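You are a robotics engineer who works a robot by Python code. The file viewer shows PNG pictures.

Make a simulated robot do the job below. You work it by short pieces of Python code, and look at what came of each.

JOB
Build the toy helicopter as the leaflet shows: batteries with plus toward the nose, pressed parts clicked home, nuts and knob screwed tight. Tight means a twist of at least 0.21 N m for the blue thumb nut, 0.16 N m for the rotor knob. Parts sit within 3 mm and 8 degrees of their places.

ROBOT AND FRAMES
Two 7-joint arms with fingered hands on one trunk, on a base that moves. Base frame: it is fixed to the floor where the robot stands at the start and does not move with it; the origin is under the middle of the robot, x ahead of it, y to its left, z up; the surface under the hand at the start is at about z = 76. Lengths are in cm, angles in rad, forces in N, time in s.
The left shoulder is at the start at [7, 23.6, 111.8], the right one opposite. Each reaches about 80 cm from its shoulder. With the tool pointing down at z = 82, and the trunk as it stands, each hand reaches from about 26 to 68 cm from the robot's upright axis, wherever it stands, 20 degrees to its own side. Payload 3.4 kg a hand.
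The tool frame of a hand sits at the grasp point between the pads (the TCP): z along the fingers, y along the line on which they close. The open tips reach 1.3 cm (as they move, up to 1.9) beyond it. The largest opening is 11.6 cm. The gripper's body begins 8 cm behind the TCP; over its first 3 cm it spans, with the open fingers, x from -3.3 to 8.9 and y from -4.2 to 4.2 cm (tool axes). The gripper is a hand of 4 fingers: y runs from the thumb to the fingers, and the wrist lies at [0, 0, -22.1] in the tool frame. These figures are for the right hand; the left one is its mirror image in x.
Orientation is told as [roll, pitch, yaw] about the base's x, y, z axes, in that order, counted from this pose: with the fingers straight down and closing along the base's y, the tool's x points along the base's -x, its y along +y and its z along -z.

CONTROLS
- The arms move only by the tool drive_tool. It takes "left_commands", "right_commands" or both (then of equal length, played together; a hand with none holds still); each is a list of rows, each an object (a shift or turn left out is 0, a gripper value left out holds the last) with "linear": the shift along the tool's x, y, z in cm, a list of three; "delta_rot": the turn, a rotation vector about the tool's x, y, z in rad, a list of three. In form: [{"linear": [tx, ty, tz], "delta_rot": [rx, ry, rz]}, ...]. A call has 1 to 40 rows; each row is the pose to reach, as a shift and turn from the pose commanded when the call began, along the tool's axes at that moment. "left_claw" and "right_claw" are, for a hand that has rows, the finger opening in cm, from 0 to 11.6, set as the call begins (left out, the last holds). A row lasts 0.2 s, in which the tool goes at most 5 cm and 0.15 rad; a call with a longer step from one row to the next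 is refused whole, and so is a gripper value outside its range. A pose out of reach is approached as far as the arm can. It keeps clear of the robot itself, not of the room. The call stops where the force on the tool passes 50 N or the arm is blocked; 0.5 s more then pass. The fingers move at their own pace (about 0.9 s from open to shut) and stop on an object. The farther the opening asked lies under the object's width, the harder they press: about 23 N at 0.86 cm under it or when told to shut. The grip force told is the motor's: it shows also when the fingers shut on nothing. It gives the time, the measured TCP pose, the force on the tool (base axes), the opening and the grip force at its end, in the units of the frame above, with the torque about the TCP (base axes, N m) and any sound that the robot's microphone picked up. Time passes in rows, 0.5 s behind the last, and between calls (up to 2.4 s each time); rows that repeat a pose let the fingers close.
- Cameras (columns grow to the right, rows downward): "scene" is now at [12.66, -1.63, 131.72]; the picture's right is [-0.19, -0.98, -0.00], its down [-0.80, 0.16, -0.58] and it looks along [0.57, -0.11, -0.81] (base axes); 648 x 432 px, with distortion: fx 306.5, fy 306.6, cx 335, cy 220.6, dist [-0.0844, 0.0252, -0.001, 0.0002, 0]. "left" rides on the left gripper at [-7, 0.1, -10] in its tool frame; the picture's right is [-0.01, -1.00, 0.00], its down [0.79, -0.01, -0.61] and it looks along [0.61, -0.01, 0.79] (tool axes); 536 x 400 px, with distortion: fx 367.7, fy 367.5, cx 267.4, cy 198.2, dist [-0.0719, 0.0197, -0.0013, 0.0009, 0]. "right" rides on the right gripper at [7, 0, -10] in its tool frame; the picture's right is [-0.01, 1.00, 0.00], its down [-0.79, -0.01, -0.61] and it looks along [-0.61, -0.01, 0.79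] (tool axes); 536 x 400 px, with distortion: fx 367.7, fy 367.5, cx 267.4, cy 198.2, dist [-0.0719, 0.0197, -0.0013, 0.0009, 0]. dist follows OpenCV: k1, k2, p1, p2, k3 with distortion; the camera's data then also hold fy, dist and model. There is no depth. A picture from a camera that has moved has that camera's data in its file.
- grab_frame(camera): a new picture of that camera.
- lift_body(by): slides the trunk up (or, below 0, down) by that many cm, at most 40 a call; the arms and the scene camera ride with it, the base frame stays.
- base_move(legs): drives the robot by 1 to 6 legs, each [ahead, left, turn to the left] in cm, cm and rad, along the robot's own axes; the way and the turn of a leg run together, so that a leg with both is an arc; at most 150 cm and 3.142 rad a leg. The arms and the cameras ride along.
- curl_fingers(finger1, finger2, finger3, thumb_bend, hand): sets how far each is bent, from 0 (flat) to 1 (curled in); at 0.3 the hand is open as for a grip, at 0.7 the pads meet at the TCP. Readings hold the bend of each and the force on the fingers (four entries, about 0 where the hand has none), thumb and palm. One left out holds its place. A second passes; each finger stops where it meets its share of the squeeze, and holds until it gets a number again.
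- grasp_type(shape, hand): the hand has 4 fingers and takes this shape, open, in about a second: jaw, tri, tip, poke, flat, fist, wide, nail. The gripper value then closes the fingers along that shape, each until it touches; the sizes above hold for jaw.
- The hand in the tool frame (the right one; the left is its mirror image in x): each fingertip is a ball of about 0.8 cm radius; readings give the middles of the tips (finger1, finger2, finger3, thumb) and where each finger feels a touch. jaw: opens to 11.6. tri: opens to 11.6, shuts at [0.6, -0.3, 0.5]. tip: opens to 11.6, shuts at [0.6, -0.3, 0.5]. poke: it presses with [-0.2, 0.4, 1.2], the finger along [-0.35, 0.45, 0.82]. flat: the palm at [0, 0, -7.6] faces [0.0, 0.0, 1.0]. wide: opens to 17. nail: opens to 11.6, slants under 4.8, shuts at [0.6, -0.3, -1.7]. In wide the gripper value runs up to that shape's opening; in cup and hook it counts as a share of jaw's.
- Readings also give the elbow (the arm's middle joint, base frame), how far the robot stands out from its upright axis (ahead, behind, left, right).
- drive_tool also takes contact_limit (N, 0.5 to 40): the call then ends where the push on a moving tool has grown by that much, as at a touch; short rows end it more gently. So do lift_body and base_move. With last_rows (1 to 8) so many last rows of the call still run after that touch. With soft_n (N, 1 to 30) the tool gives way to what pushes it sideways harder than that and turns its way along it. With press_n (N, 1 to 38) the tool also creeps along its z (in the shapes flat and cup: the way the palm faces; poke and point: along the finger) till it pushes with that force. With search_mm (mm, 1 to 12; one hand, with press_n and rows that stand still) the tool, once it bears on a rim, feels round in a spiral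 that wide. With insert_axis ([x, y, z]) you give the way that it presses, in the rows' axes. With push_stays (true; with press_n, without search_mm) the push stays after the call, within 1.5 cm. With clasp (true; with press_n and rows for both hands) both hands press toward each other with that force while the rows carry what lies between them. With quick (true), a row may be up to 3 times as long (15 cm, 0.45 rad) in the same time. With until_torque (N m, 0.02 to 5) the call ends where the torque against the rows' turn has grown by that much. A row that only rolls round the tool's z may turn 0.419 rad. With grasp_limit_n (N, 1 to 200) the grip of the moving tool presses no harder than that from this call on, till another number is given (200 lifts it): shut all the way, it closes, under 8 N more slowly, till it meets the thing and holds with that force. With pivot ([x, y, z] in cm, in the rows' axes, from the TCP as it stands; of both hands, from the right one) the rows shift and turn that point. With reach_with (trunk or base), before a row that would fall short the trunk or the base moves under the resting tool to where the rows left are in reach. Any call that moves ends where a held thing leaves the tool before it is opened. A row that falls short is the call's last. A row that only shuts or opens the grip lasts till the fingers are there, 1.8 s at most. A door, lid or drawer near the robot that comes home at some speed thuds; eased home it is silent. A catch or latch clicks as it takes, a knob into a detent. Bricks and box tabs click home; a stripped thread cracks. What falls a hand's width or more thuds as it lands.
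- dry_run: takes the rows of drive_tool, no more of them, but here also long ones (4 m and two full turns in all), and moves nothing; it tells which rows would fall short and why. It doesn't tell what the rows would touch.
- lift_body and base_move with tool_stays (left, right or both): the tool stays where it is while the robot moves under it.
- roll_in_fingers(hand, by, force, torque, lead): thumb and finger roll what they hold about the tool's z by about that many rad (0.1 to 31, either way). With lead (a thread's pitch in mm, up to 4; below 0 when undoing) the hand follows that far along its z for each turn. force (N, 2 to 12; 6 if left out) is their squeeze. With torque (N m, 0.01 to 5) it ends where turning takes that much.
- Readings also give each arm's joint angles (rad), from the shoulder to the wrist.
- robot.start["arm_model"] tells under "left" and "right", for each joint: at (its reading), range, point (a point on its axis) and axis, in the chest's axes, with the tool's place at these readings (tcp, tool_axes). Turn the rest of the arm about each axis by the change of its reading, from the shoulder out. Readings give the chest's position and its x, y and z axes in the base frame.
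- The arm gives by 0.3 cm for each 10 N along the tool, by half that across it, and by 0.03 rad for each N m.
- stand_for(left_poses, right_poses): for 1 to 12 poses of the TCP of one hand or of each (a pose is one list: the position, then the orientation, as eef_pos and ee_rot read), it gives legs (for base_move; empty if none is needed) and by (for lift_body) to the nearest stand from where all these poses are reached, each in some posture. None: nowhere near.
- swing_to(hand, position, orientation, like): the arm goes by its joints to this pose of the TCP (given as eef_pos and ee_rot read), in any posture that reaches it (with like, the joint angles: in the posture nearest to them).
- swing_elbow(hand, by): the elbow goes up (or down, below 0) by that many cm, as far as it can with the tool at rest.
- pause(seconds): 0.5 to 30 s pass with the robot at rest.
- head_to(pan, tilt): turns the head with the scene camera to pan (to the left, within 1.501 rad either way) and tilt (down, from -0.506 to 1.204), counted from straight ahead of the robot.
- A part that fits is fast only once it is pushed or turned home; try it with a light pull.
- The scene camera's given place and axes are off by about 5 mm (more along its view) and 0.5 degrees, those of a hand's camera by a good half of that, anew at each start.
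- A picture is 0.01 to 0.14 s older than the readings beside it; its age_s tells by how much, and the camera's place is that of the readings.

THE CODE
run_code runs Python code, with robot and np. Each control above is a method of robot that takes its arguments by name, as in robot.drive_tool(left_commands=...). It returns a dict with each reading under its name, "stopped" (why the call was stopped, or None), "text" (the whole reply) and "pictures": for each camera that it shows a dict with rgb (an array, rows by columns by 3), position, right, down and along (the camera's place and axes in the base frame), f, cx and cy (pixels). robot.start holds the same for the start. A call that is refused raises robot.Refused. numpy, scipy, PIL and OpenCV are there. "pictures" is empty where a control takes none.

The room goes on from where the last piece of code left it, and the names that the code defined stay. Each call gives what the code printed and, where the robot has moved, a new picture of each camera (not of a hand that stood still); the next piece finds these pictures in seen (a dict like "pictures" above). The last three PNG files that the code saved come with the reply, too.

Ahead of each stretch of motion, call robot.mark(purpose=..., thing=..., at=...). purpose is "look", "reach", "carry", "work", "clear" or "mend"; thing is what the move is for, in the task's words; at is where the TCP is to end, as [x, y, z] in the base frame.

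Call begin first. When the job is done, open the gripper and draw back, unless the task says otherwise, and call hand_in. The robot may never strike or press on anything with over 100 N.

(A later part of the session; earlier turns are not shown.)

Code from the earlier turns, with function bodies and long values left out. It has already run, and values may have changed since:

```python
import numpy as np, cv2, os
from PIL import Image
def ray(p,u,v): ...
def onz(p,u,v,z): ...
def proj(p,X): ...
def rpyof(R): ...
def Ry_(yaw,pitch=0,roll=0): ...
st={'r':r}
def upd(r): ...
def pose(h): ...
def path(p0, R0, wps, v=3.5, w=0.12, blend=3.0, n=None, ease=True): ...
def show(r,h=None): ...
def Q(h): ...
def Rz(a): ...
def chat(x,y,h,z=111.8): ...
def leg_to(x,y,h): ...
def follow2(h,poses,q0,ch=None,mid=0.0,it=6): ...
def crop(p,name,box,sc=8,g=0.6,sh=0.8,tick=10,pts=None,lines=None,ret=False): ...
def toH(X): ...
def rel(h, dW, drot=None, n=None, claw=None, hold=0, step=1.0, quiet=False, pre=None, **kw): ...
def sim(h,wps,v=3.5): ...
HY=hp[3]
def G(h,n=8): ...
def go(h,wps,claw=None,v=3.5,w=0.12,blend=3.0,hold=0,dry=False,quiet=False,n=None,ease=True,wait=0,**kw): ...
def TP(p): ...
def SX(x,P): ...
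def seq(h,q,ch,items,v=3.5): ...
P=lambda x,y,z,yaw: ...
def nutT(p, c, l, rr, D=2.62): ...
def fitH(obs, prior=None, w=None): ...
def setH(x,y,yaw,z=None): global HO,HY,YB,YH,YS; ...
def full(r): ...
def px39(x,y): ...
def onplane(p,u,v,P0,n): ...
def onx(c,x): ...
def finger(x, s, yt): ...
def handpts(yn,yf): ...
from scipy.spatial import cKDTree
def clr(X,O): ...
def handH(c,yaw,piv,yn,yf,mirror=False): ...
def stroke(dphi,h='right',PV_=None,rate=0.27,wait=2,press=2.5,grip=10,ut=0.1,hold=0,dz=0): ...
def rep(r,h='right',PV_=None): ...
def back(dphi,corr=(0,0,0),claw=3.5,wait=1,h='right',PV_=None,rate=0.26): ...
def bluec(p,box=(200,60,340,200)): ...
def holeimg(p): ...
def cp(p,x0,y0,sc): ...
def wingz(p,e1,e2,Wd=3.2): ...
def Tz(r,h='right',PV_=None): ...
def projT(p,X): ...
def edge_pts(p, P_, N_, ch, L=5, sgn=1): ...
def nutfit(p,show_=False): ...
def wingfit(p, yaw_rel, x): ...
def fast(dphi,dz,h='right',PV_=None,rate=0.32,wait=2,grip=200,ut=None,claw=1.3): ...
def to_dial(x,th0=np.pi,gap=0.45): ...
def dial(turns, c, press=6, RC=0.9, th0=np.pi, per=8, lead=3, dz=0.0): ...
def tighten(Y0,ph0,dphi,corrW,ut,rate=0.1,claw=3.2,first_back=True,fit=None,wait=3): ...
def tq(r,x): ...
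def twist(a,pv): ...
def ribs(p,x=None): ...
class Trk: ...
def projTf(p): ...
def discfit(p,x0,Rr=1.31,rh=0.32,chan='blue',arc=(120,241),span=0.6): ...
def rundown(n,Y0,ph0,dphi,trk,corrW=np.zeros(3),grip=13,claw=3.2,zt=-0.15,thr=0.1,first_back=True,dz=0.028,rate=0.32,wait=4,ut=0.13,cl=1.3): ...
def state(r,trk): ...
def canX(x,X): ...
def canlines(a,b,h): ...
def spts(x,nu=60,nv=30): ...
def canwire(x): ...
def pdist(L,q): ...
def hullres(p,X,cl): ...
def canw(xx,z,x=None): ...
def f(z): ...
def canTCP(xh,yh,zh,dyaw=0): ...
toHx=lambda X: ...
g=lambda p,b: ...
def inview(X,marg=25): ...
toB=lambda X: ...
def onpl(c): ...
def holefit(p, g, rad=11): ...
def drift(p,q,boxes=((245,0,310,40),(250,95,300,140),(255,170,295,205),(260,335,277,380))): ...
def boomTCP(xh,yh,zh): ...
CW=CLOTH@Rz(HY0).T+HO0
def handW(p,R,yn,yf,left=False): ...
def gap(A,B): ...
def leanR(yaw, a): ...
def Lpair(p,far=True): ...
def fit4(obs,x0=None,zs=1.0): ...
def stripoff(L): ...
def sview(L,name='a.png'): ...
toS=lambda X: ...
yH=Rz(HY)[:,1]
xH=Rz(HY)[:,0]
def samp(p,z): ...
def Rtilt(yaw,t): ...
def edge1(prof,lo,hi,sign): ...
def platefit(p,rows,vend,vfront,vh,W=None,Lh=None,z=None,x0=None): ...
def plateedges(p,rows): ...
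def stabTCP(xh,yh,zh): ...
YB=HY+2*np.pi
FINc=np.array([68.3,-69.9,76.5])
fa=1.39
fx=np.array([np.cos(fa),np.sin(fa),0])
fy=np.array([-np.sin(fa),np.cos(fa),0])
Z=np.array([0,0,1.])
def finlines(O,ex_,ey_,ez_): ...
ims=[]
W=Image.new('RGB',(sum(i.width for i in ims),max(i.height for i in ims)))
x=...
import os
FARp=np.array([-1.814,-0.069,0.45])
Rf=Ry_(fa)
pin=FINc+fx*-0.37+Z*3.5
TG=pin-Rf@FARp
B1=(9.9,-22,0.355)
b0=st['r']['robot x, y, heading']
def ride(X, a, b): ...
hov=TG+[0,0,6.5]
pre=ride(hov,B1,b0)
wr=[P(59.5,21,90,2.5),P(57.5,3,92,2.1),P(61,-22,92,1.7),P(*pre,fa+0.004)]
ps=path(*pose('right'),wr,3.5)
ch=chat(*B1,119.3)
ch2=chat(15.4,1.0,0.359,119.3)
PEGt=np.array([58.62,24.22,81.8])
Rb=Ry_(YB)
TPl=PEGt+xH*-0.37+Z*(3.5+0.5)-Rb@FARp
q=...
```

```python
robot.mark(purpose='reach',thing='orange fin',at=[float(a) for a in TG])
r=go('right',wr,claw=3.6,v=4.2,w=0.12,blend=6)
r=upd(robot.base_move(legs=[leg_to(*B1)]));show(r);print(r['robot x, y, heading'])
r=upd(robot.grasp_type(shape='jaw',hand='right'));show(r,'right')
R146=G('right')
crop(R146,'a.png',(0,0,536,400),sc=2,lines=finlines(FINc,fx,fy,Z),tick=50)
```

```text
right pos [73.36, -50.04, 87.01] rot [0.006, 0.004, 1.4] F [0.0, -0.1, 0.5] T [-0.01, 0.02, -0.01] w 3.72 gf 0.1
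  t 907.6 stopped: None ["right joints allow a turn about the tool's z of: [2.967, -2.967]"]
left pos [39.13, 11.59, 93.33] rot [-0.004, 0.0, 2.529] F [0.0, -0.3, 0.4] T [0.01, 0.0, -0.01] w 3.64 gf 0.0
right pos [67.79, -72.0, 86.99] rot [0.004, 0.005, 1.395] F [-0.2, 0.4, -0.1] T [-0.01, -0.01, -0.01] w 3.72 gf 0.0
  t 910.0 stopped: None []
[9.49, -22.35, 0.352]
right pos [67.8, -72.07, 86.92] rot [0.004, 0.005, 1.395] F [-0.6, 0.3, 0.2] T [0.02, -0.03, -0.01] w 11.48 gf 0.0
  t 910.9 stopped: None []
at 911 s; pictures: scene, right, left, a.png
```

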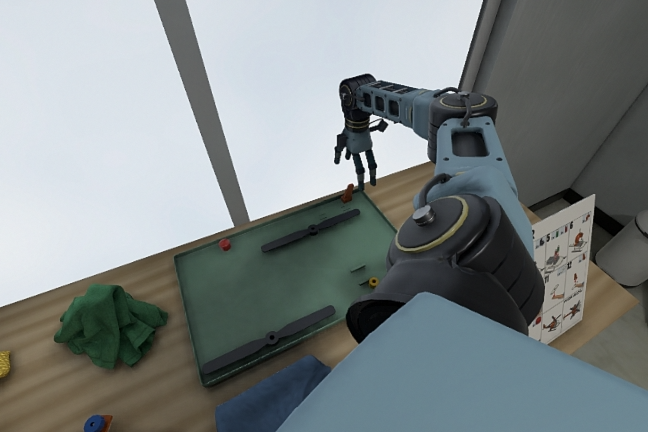

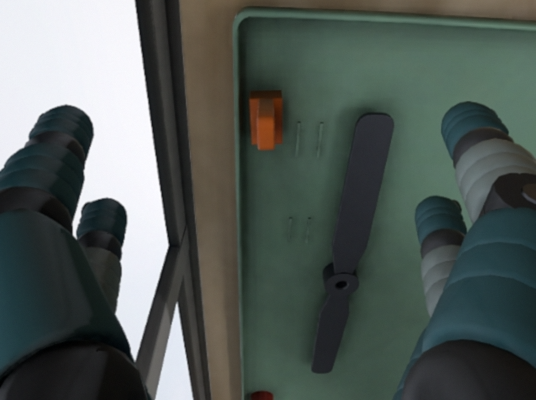

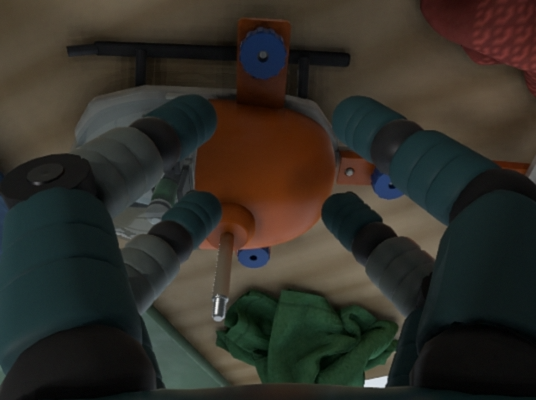

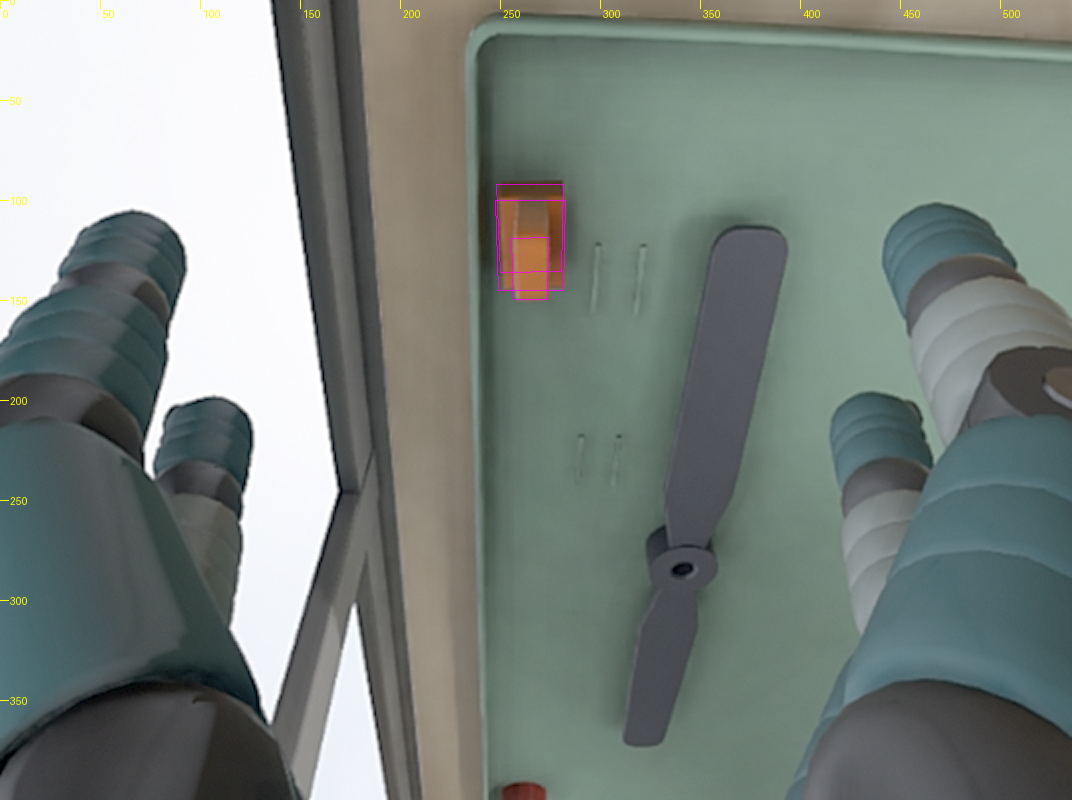

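```python
S146=G('scene');L146=G('left')
crop(R146,'a.png',(230,75,305,165),sc=11,lines=finlines(FINc,fx,fy,Z))
crop(R146,'b.png',(230,75,305,165),sc=11)
print(TP(R146))
```

```text
(array([ 67.694, -71.925,  86.938]), array([[-0.176, -0.984, -0.007],
       [-0.984,  0.176, -0.006],
       [ 0.007,  0.006, -1.   ]]))
at 911 s; pictures: a.png, b.png
```

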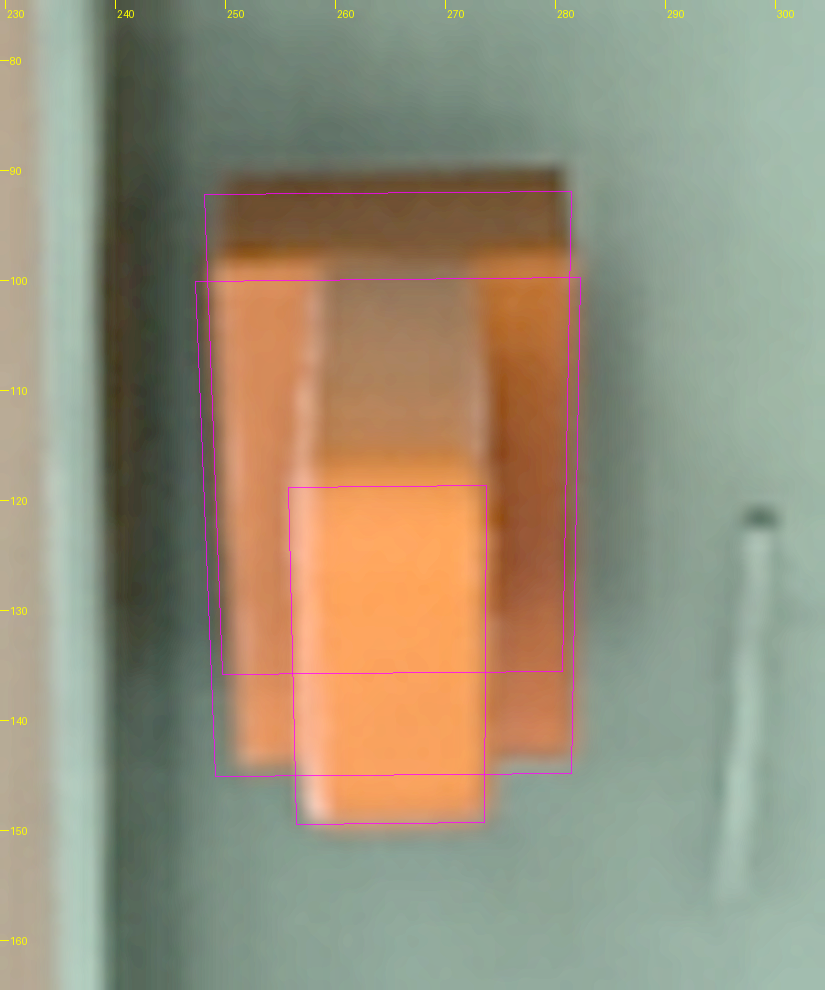

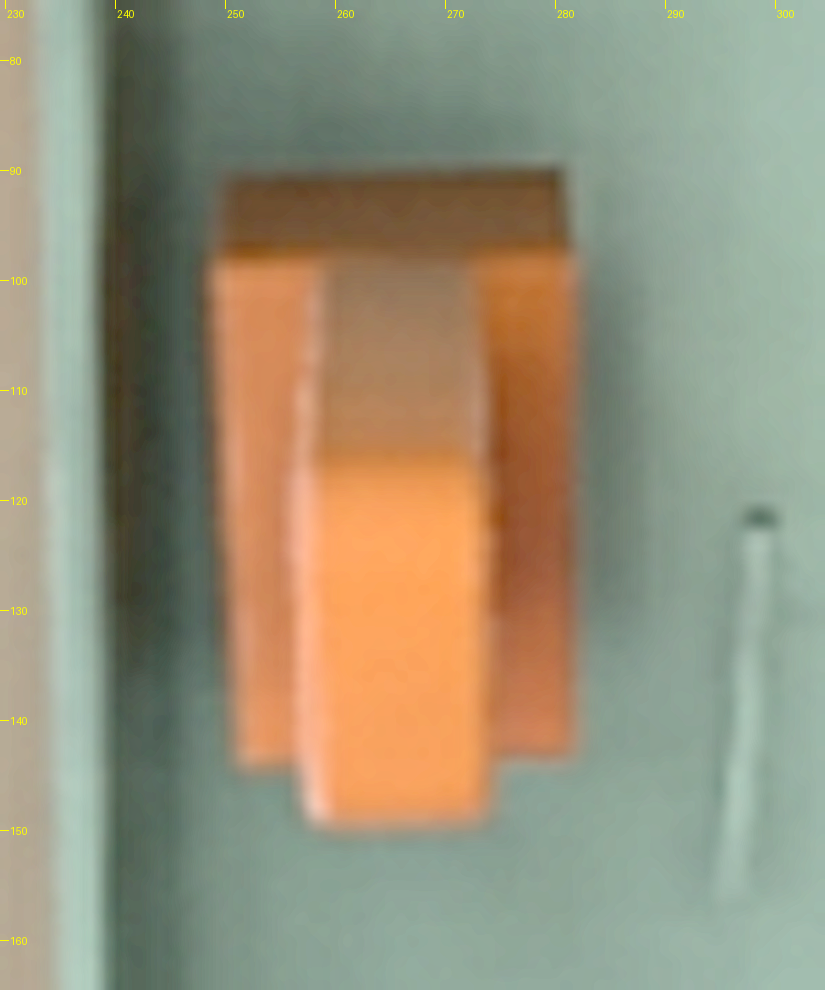

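```python
cs=np.array([onz(R146,u,v,77.7) for u,v in [(248.6,98.2),(281.8,97.3),(281.7,143.3),(250.7,144.3)]]);print(cs.round(2))
FINc=cs.mean(0)-Z*1.2;d=(cs[2]+cs[3]-cs[0]-cs[1])/2;d2=(cs[1]+cs[2]-cs[0]-cs[3])/2;print(FINc,np.arctan2(d[1],d[0]),np.arctan2(d2[1],d2[0])-np.pi/2,np.linalg.norm(d),np.linalg.norm(d2))
fa=float((np.arctan2(d[1],d[0])*2+(np.arctan2(d2[1],d2[0])-np.pi/2))/3);fx=np.array([np.cos(fa),np.sin(fa),0]);fy=np.array([-np.sin(fa),np.cos(fa),0])
Rf=Ry_(fa);pin=FINc+fx*-0.37+Z*3.45;TG=pin-Rf@FARp
tp,tR=TP(R146);off=pose('right')[0]-tp;print(TG,off)
r=go('right',[(TG+off,Rf)],claw=2.6,v=1.4)
R147=G('right');print(TP(R147),TG)
crop(R147,'a.png',(170,110,370,310),sc=5,lines=finlines(FINc,fx,fy,Z),pts=[pin])
```

```text
[[ 68.9  -71.55  77.7 ]
 [ 67.11 -71.25  77.7 ]
 [ 67.58 -68.45  77.7 ]
 [ 69.39 -68.73  77.7 ]]
[ 68.244 -69.996  76.5  ] 1.4015518107164213 1.412472954814258 2.8465659498408185 1.827848964448669
[ 67.816 -72.139  80.4  ] [ 0.106 -0.145 -0.018]
right pos [67.92, -72.05, 80.45] rot [-0.002, -0.004, 1.404] F [-0.4, -1.2, 0.2] T [-0.02, 0.05, -0.02] w 2.5 gf 0.1
  t 913.1 stopped: None ["right joints allow a turn about the tool's z of: [2.967, -2.793]"]
(array([ 67.924, -72.167,  80.446]), array([[-0.169, -0.986,  0.002],
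       [-0.986,  0.169,  0.004],
       [-0.004, -0.001, -1.   ]])) [ 67.816 -72.139  80.4  ]
at 913 s; pictures: scene, right, a.png
```

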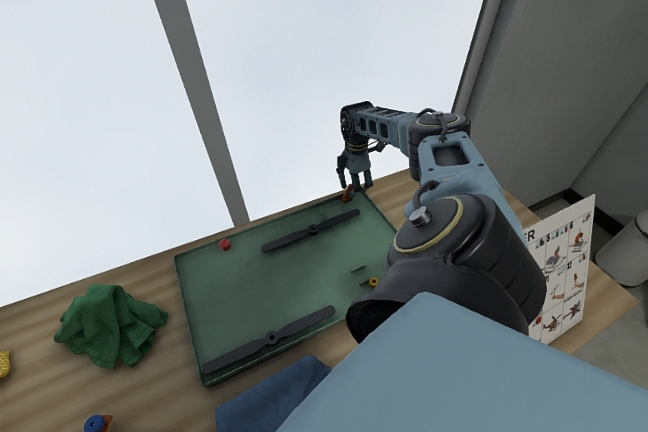

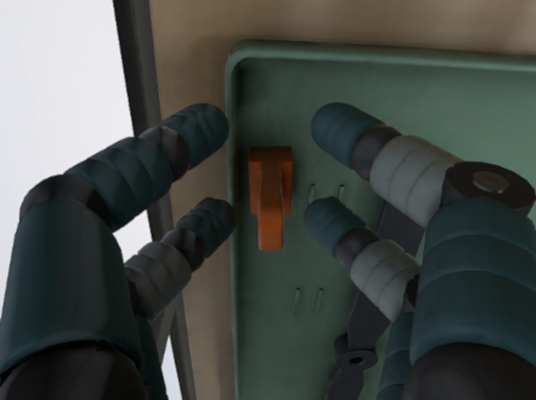

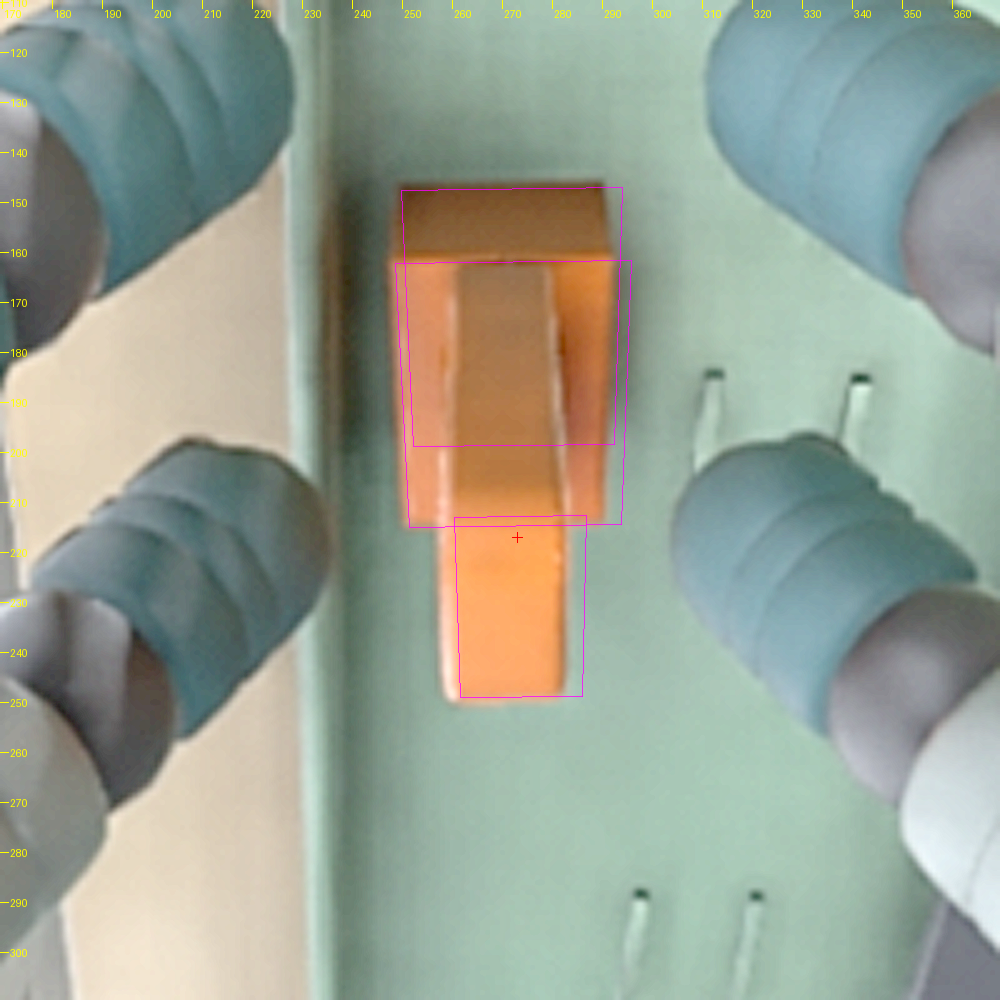

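```python
r=upd(robot.drive_tool(right_commands=[dict(linear=[0,0,0])]*3,right_claw=0,grasp_limit_n=14));show(r,'right');print(r['right_finger forces'],r.get('right_touch'))
R148=G('right')
robot.mark(purpose='carry',thing='orange fin',at=[float(a) for a in TPl])
r=rel('right',[0,0,3],step=0.8)
R149=G('right')
a=crop(R148,None,(210,110,330,290),sc=5,ret=True);b=crop(R149,None,(210,110,330,290),sc=5,ret=True)
def side(*ims,name='a.png'):
    W=np.zeros((max(i.height for i in ims),sum(i.width for i in ims),3),np.uint8);x=0
    for i in ims:W[:i.height,x:x+i.width]=np.array(i.convert('RGB'));x+=i.width
    Image.fromarray(W).save(name)
side(a,b)
```

```text
right pos [67.93, -72.05, 80.46] rot [-0.002, -0.004, 1.404] F [0.3, 0.2, 0.0] T [0.0, 0.01, 0.01] w 0.01 gf 13.6
  t 914.6 stopped: None ["right joints allow a turn about the tool's z of: [2.967, -2.793]"]
[0.0, 12.3, 12.4, 0.0, 0.1, 0.0] [None, [-1.87, 0.36, 0.33], [-1.91, -0.38, 0.34], None]
right pos [67.89, -72.1, 83.53] rot [-0.002, -0.003, 1.404] F [0.5, -0.3, -0.2] T [0.02, 0.02, 0.02] w 0.01 gf 14.1
  t 916.0 stopped: None ["right joints allow a turn about the tool's z of: [2.967, -2.967]"]
  tips [[1.87, 0.72, 0.42], [-1.92, 0.91, 0.31], [-1.94, -0.91, 0.47], [1.91, -0.39, 0.45]] ff [0.1, 12.8, 12.7, 0.0, 0.0, 0.0]
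at 916 s; pictures: scene, right, a.png
```

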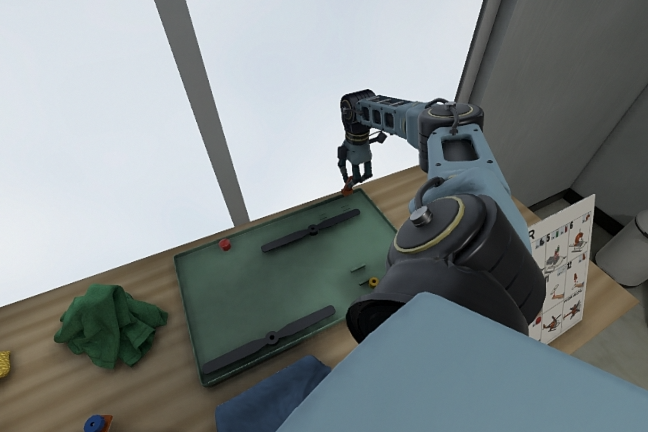

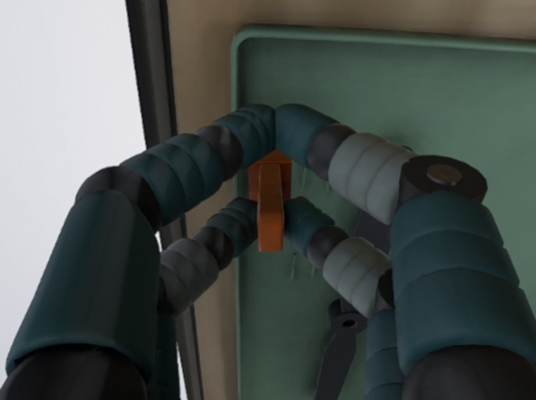

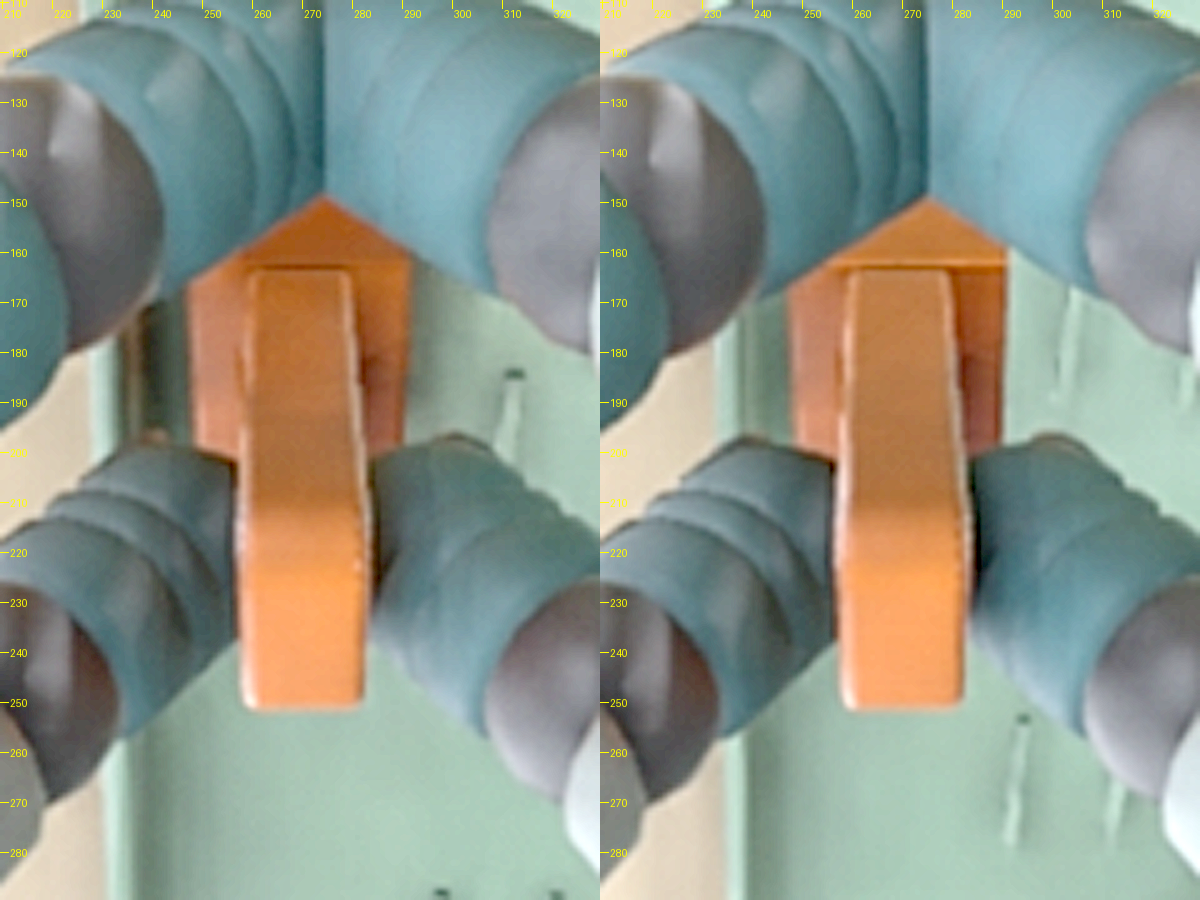

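```python
tp,tR=TP(R147);FIN_T=tR.T@(FINc-tp)+[0,-0.09,0];print('fin base in tool',FIN_T)
B2=(15.4,1.0,0.359)
w1=[P(64,-62,89,1.7)]
r=go('right',w1,v=2.6,w=0.1)
r=upd(robot.base_move(legs=[leg_to(*B2)]));show(r);print(r['robot x, y, heading'],r['right_finger forces'])
Rb=Ry_(YB);TPl=PEGt+Z*1.5-Rb@FIN_T;print(TPl)
w2=[P(60,-18,92,2.3),P(57.5,3,92.5,3.2),P(59.3,21,89,YB-0.1),(TPl,Rb)]
sim('right',w2)
ps=path(*pose('right'),w2,2.6,0.1,6);print(len(ps))
fb=np.array([p+R@FIN_T for p,R in ps]);print('fin clr',cKDTree(CW).query(fb)[0].min(),'hand clr',clr(np.vstack([handW(p,R,1,1) for p,R in ps]),CW))
pl,Rl=pose('left');print('hands gap',min(gap(handW(p,R,1,1),handW(pl,Rl,2.6,2.6,True)) for p,R in ps))
R150=G('right');a=crop(R149,None,(210,110,330,290),sc=5,ret=True);b=crop(R150,None,(210,110,330,290),sc=5,ret=True);side(a,b)
```

```text
fin base in tool [-2.177 -0.035  3.956]
right pos [63.93, -62.0, 88.88] rot [0.008, 0.003, 1.7] F [0.5, 0.6, -1.0] T [-0.01, 0.02, -0.01] w 0.01 gf 13.8
  t 917.9 stopped: None ["right joints allow a turn about the tool's z of: [2.793, -3.142]"]
left pos [44.65, 35.06, 93.38] rot [-0.005, 0.004, 2.541] F [-0.7, -0.5, 0.2] T [0.0, -0.01, 0.01] w 3.64 gf 0.0
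right pos [70.19, -38.13, 88.87] rot [0.008, 0.002, 1.71] F [-0.8, -1.0, 0.0] T [-0.01, 0.0, 0.01] w 0.01 gf 14.3
  t 926.7 stopped: None []
[15.51, 1.68, 0.36] [0.0, 12.7, 12.8, 0.0, 0.0, 0.0]
[59.964 25.932 87.256]
  maxerr 0.0 minmargin 0.19 leaf 21.4 min elbow z 107.9 end [ 1.198 -0.134 -1.331  0.922 -2.037  1.567 -1.118] [ 51.5    -3.332 110.802]
29
fin clr 7.2793283343108754 hand clr 6.433910245821665
hands gap 9.680254675072904
at 927 s; pictures: scene, right, left, a.png
```

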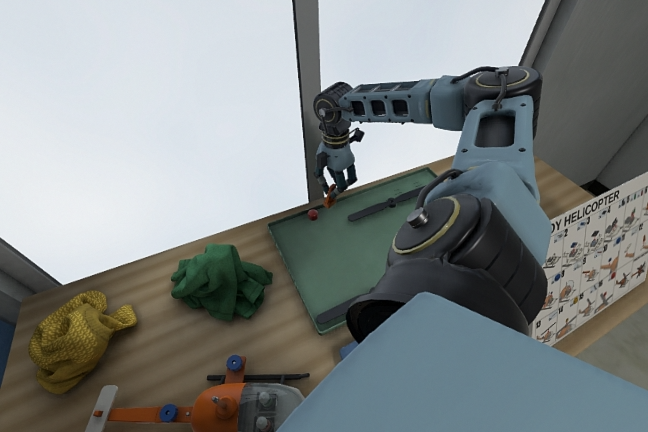

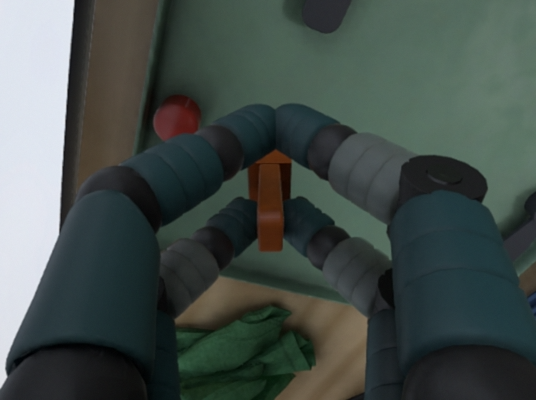

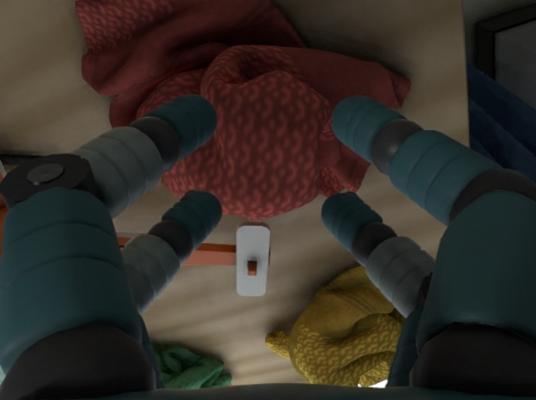

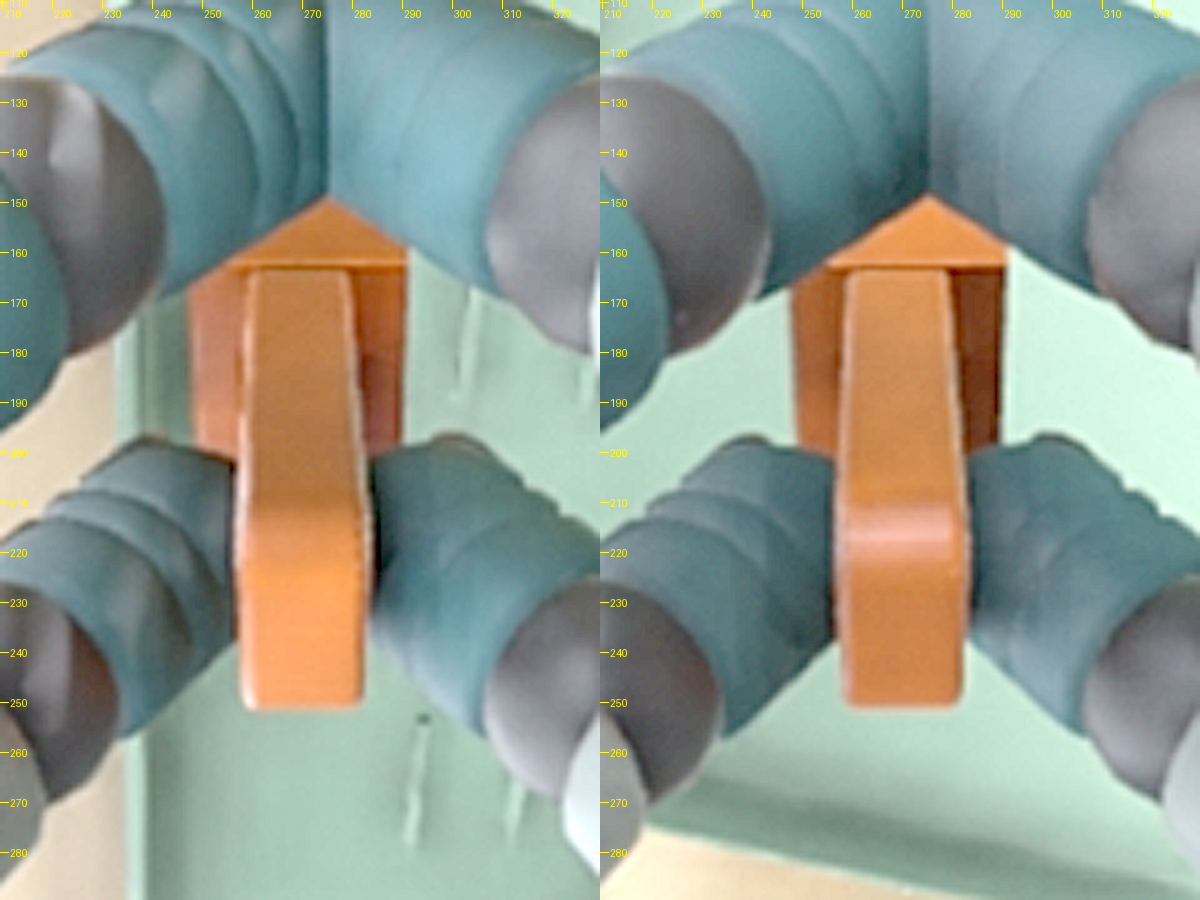

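```python
S150=G('scene');L150=G('left')
r=go('right',w2,v=2.6,w=0.1,blend=6)
R151=G('right');L151=G('left');tp,tR=TP(R151);fb=tp+tR@FIN_T;print(fb,toH(fb),rpyof(tR))
FL=finlines(fb,-tR[:,0],tR[:,1],-tR[:,2])
crop(R151,'a.png',(170,80,370,330),sc=4,lines=FL,pts=[PEGt]);crop(L151,'b.png',(200,225,310,345),sc=8,lines=FL,pts=[PEGt])
```

```text
right pos [60.13, 25.83, 87.17] rot [-0.001, 0.002, -2.219] F [-0.4, 0.0, -1.1] T [0.02, 0.04, 0.01] w 0.01 gf 14.0
  t 933.8 stopped: None ["right joints allow a turn about the tool's z of: [4.189, -1.92]"]
[58.754 24.032 83.168] [-22.253   0.032   3.735] [ 0.    -0.001 -2.218]
at 934 s; pictures: scene, right, a.png, b.png
```

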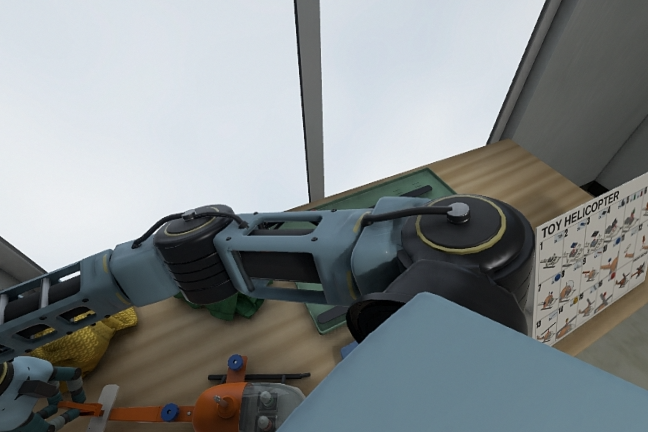

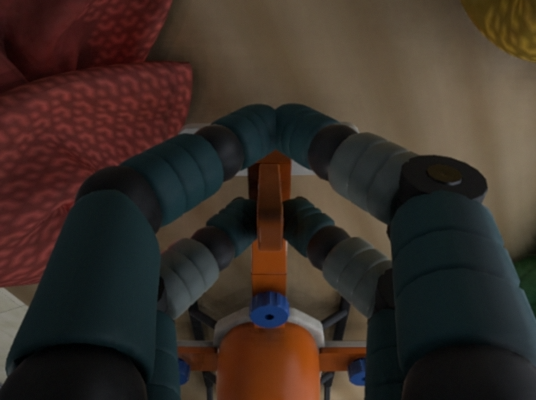

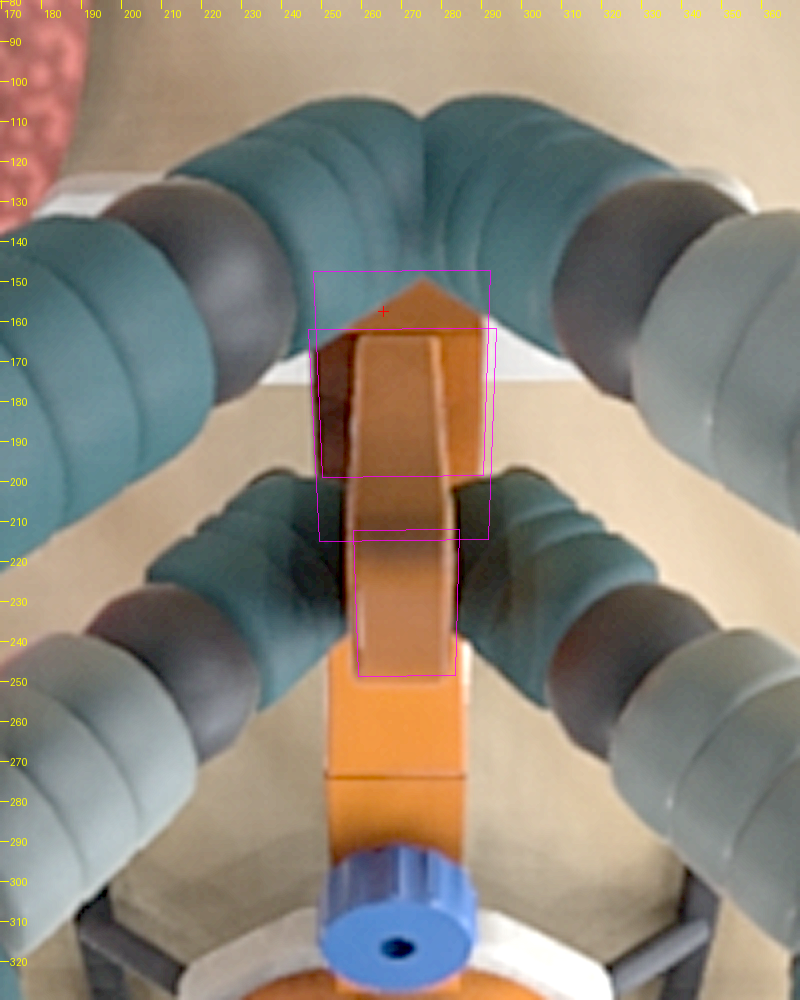

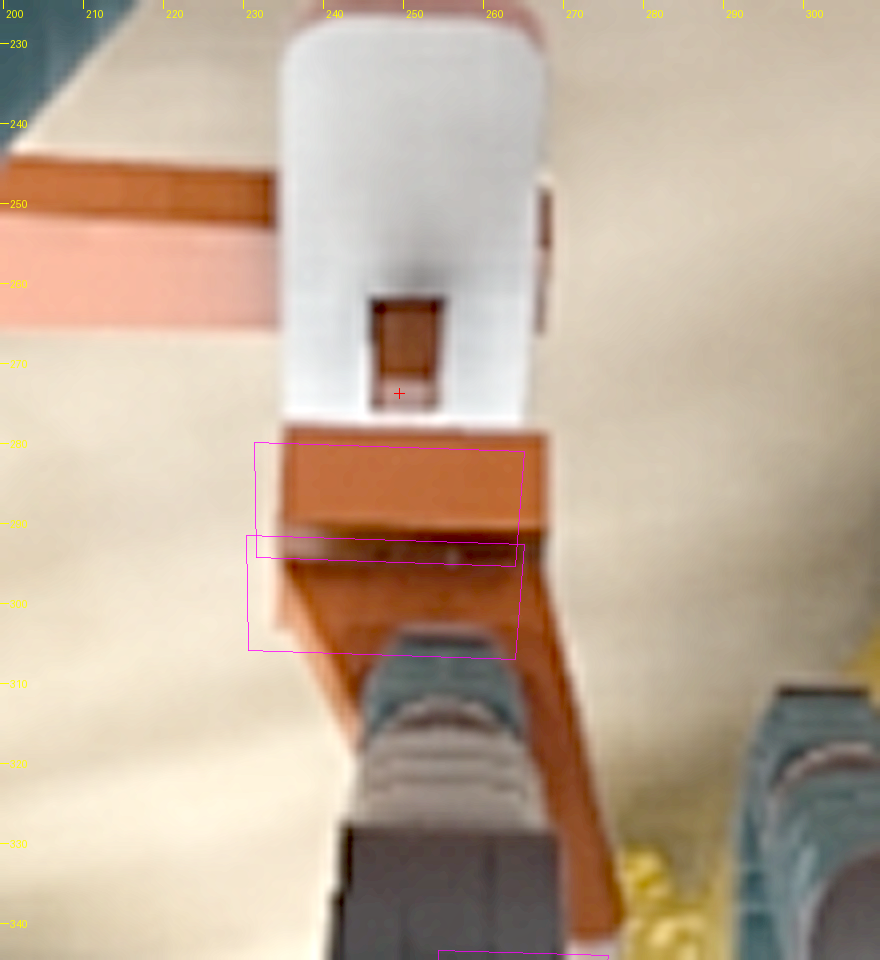

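```python
def onH(p,u,v,axis,val):
    o,d=ray(p,u,v);oh=toH(o);dh=d@Rz(HY);return oh+dh*(val-oh[axis])/dh[axis]
print('L peg top near edge',onH(L151,250.2,271.8,1,-0.39),'base',onH(L151,250.6,262,1,-0.39))
print('L fin bottom near',onH(L151,235.4,277.7,1,-0.92),onH(L151,268,278.8,1,-0.92),'top',onH(L151,234.7,290,1,-0.92),onH(L151,268,291,1,-0.92))
im=R151['rgb'].astype(float);f=im[...,0]-im[...,2]
for v,z in ((172,4.93),(185,4.93),(195,4.93),(244,0.85),(256,0.85),(268,0.85),(282,0.85)):
    pr=f[v-1:v+2].mean(0);g=np.gradient(pr)
    def pk(lo,hi,s):
        i=lo+np.argmax(s*g[lo:hi]);a,b,c=s*g[i-1],s*g[i],s*g[i+1];return i+0.5*(a-c)/(a-2*b+c)
    ul,ur=pk(244,255,1),pk(282,295,-1);A,B=onH(R151,ul,v,2,z),onH(R151,ur,v,2,z);print(v,round(ul,1),round(ur,1),((A+B)/2).round(2),round(np.linalg.norm(A-B),2))
crop(R151,'a.png',(235,145,305,300),sc=7)
```

```text
L peg top near edge [-22.379  -0.39    2.317] base [-22.377  -0.39    1.171]
L fin bottom near [-21.166  -0.92    3.483] [-23.895  -0.92    3.475] top [-21.19   -0.92    4.765] [-23.888  -0.92    4.748]
172 248.2 290.4 [-23.16  -0.01   4.93] 1.75
185 253.0 290.3 [-22.5    0.08   4.93] 1.59
195 242.0 289.7 [-21.97  -0.17   4.93] 2.07
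244 251.6 285.6 [-15.02  -0.07   0.85] 2.17
256 251.9 285.9 [-13.92  -0.06   0.85] 2.23
268 251.6 286.0 [-12.76  -0.07   0.85] 2.33
282 251.7 285.8 [-11.31  -0.08   0.85] 2.4
at 934 s; pictures: a.png
```

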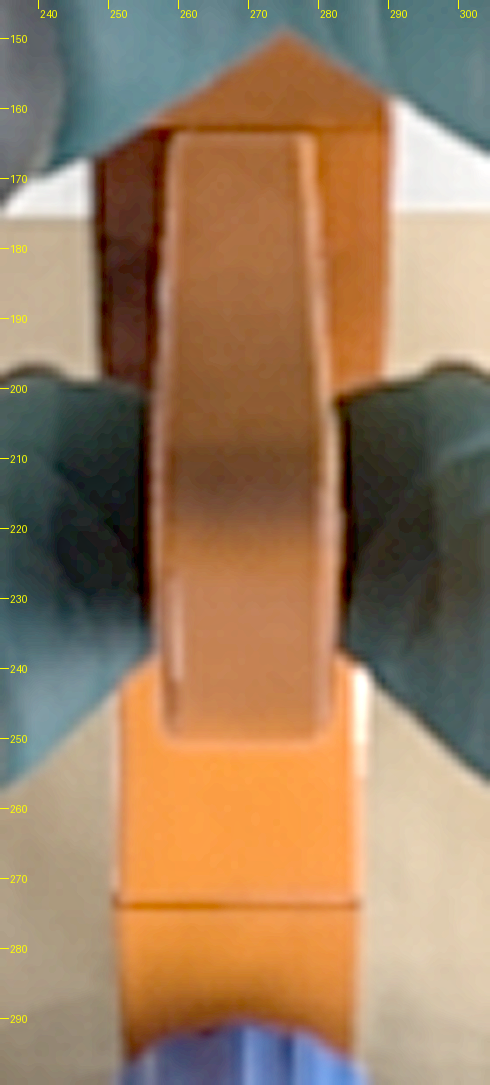

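```python
r=rel('right',xH*0.15-yH*0.03+[0,0,-0.95],n=3)
R152=G('right');L152=G('left');tp,tR=TP(R152);fb=tp+tR@FIN_T;print(toH(fb))
a=crop(L152,None,(220,240,290,310),sc=10,ret=True);b=crop(R152,None,(235,145,305,300),sc=5,ret=True);side(a,b)
```

```text
right pos [59.94, 25.93, 86.19] rot [0.001, 0.0, -2.22] F [-1.0, -0.9, 0.2] T [-0.03, -0.02, -0.01] w 0.01 gf 14.1
  t 934.7 stopped: None ["right joints allow a turn about the tool's z of: [4.189, -1.92]"]
  tips [[1.87, 0.72, 0.42], [-1.92, 0.91, 0.31], [-1.94, -0.91, 0.47], [1.91, -0.39, 0.45]] ff [0.0, 12.7, 12.7, 0.0, 0.1, 0.0]
[-22.138  -0.143   2.752]
at 935 s; pictures: scene, right, a.png
```

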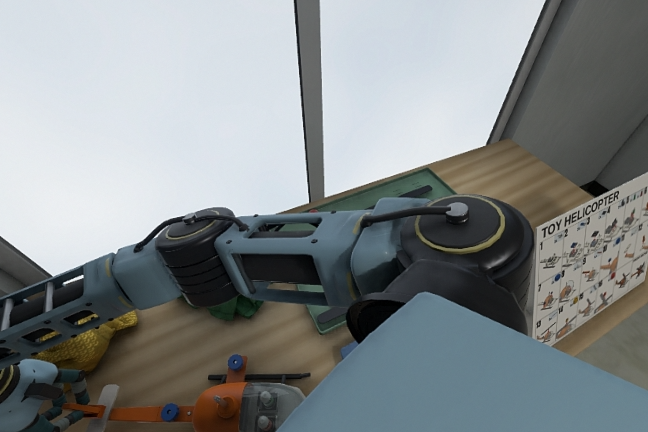

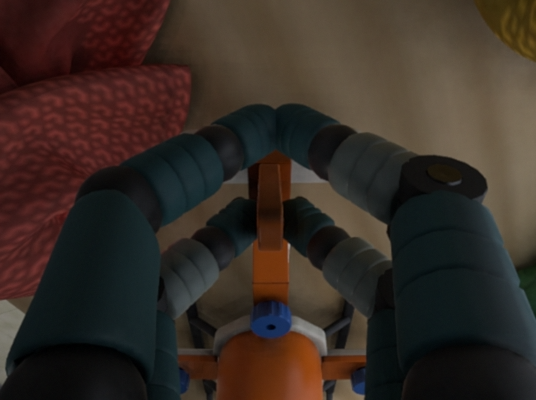

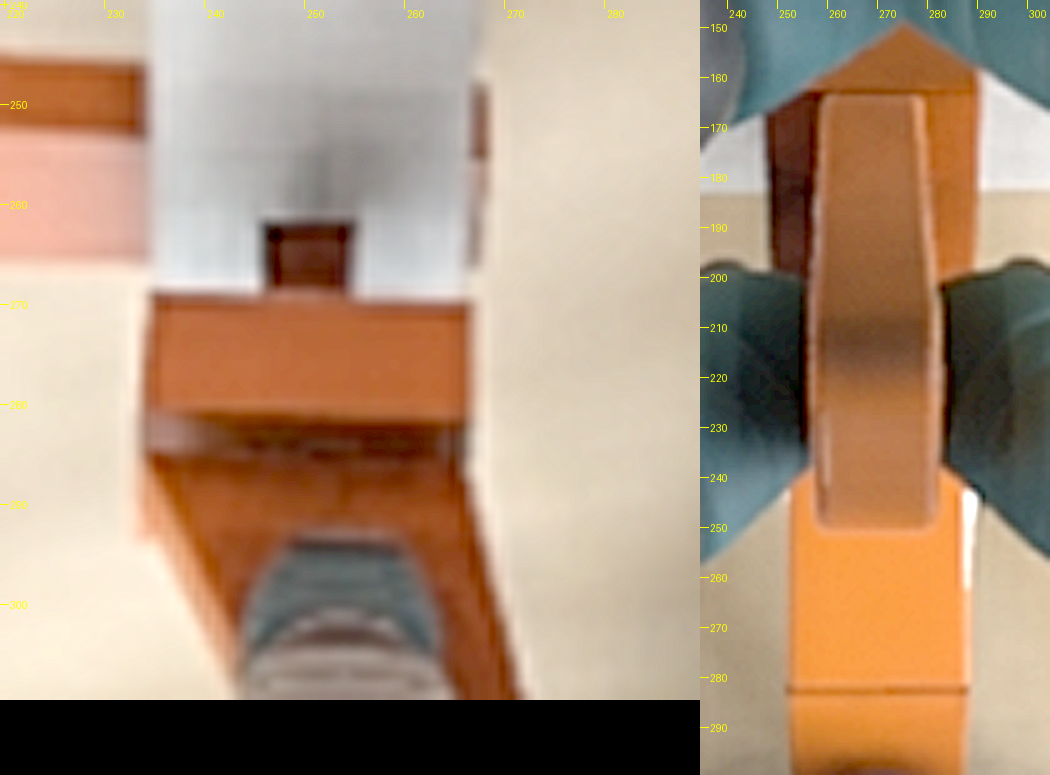

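```python
r=rel('right',yH*0.1+[0,0,-0.8],n=4,pre=yH*0.1,hold=1)
R153=G('right');L153=G('left');tp,tR=TP(R153);fb=tp+tR@FIN_T;print(toH(fb),r.get('right_mean force'))
a=crop(L153,None,(220,240,290,310),sc=10,ret=True);b=crop(R153,None,(235,145,305,300),sc=5,ret=True);side(a,b)
```

```text
right pos [60.09, 25.73, 85.52] rot [0.001, 0.002, -2.219] F [-0.4, -0.2, 0.2] T [0.02, 0.01, 0.02] w 0.01 gf 13.8
  t 936.1 stopped: None ["right joints allow a turn about the tool's z of: [4.363, -1.92]"]
  tips [[1.87, 0.72, 0.42], [-1.92, 0.91, 0.31], [-1.94, -0.91, 0.47], [1.91, -0.39, 0.45]] ff [0.1, 12.7, 12.8, 0.1, 0.0, 0.0]
[-22.229   0.025   1.938] None
at 936 s; pictures: scene, right, a.png
```

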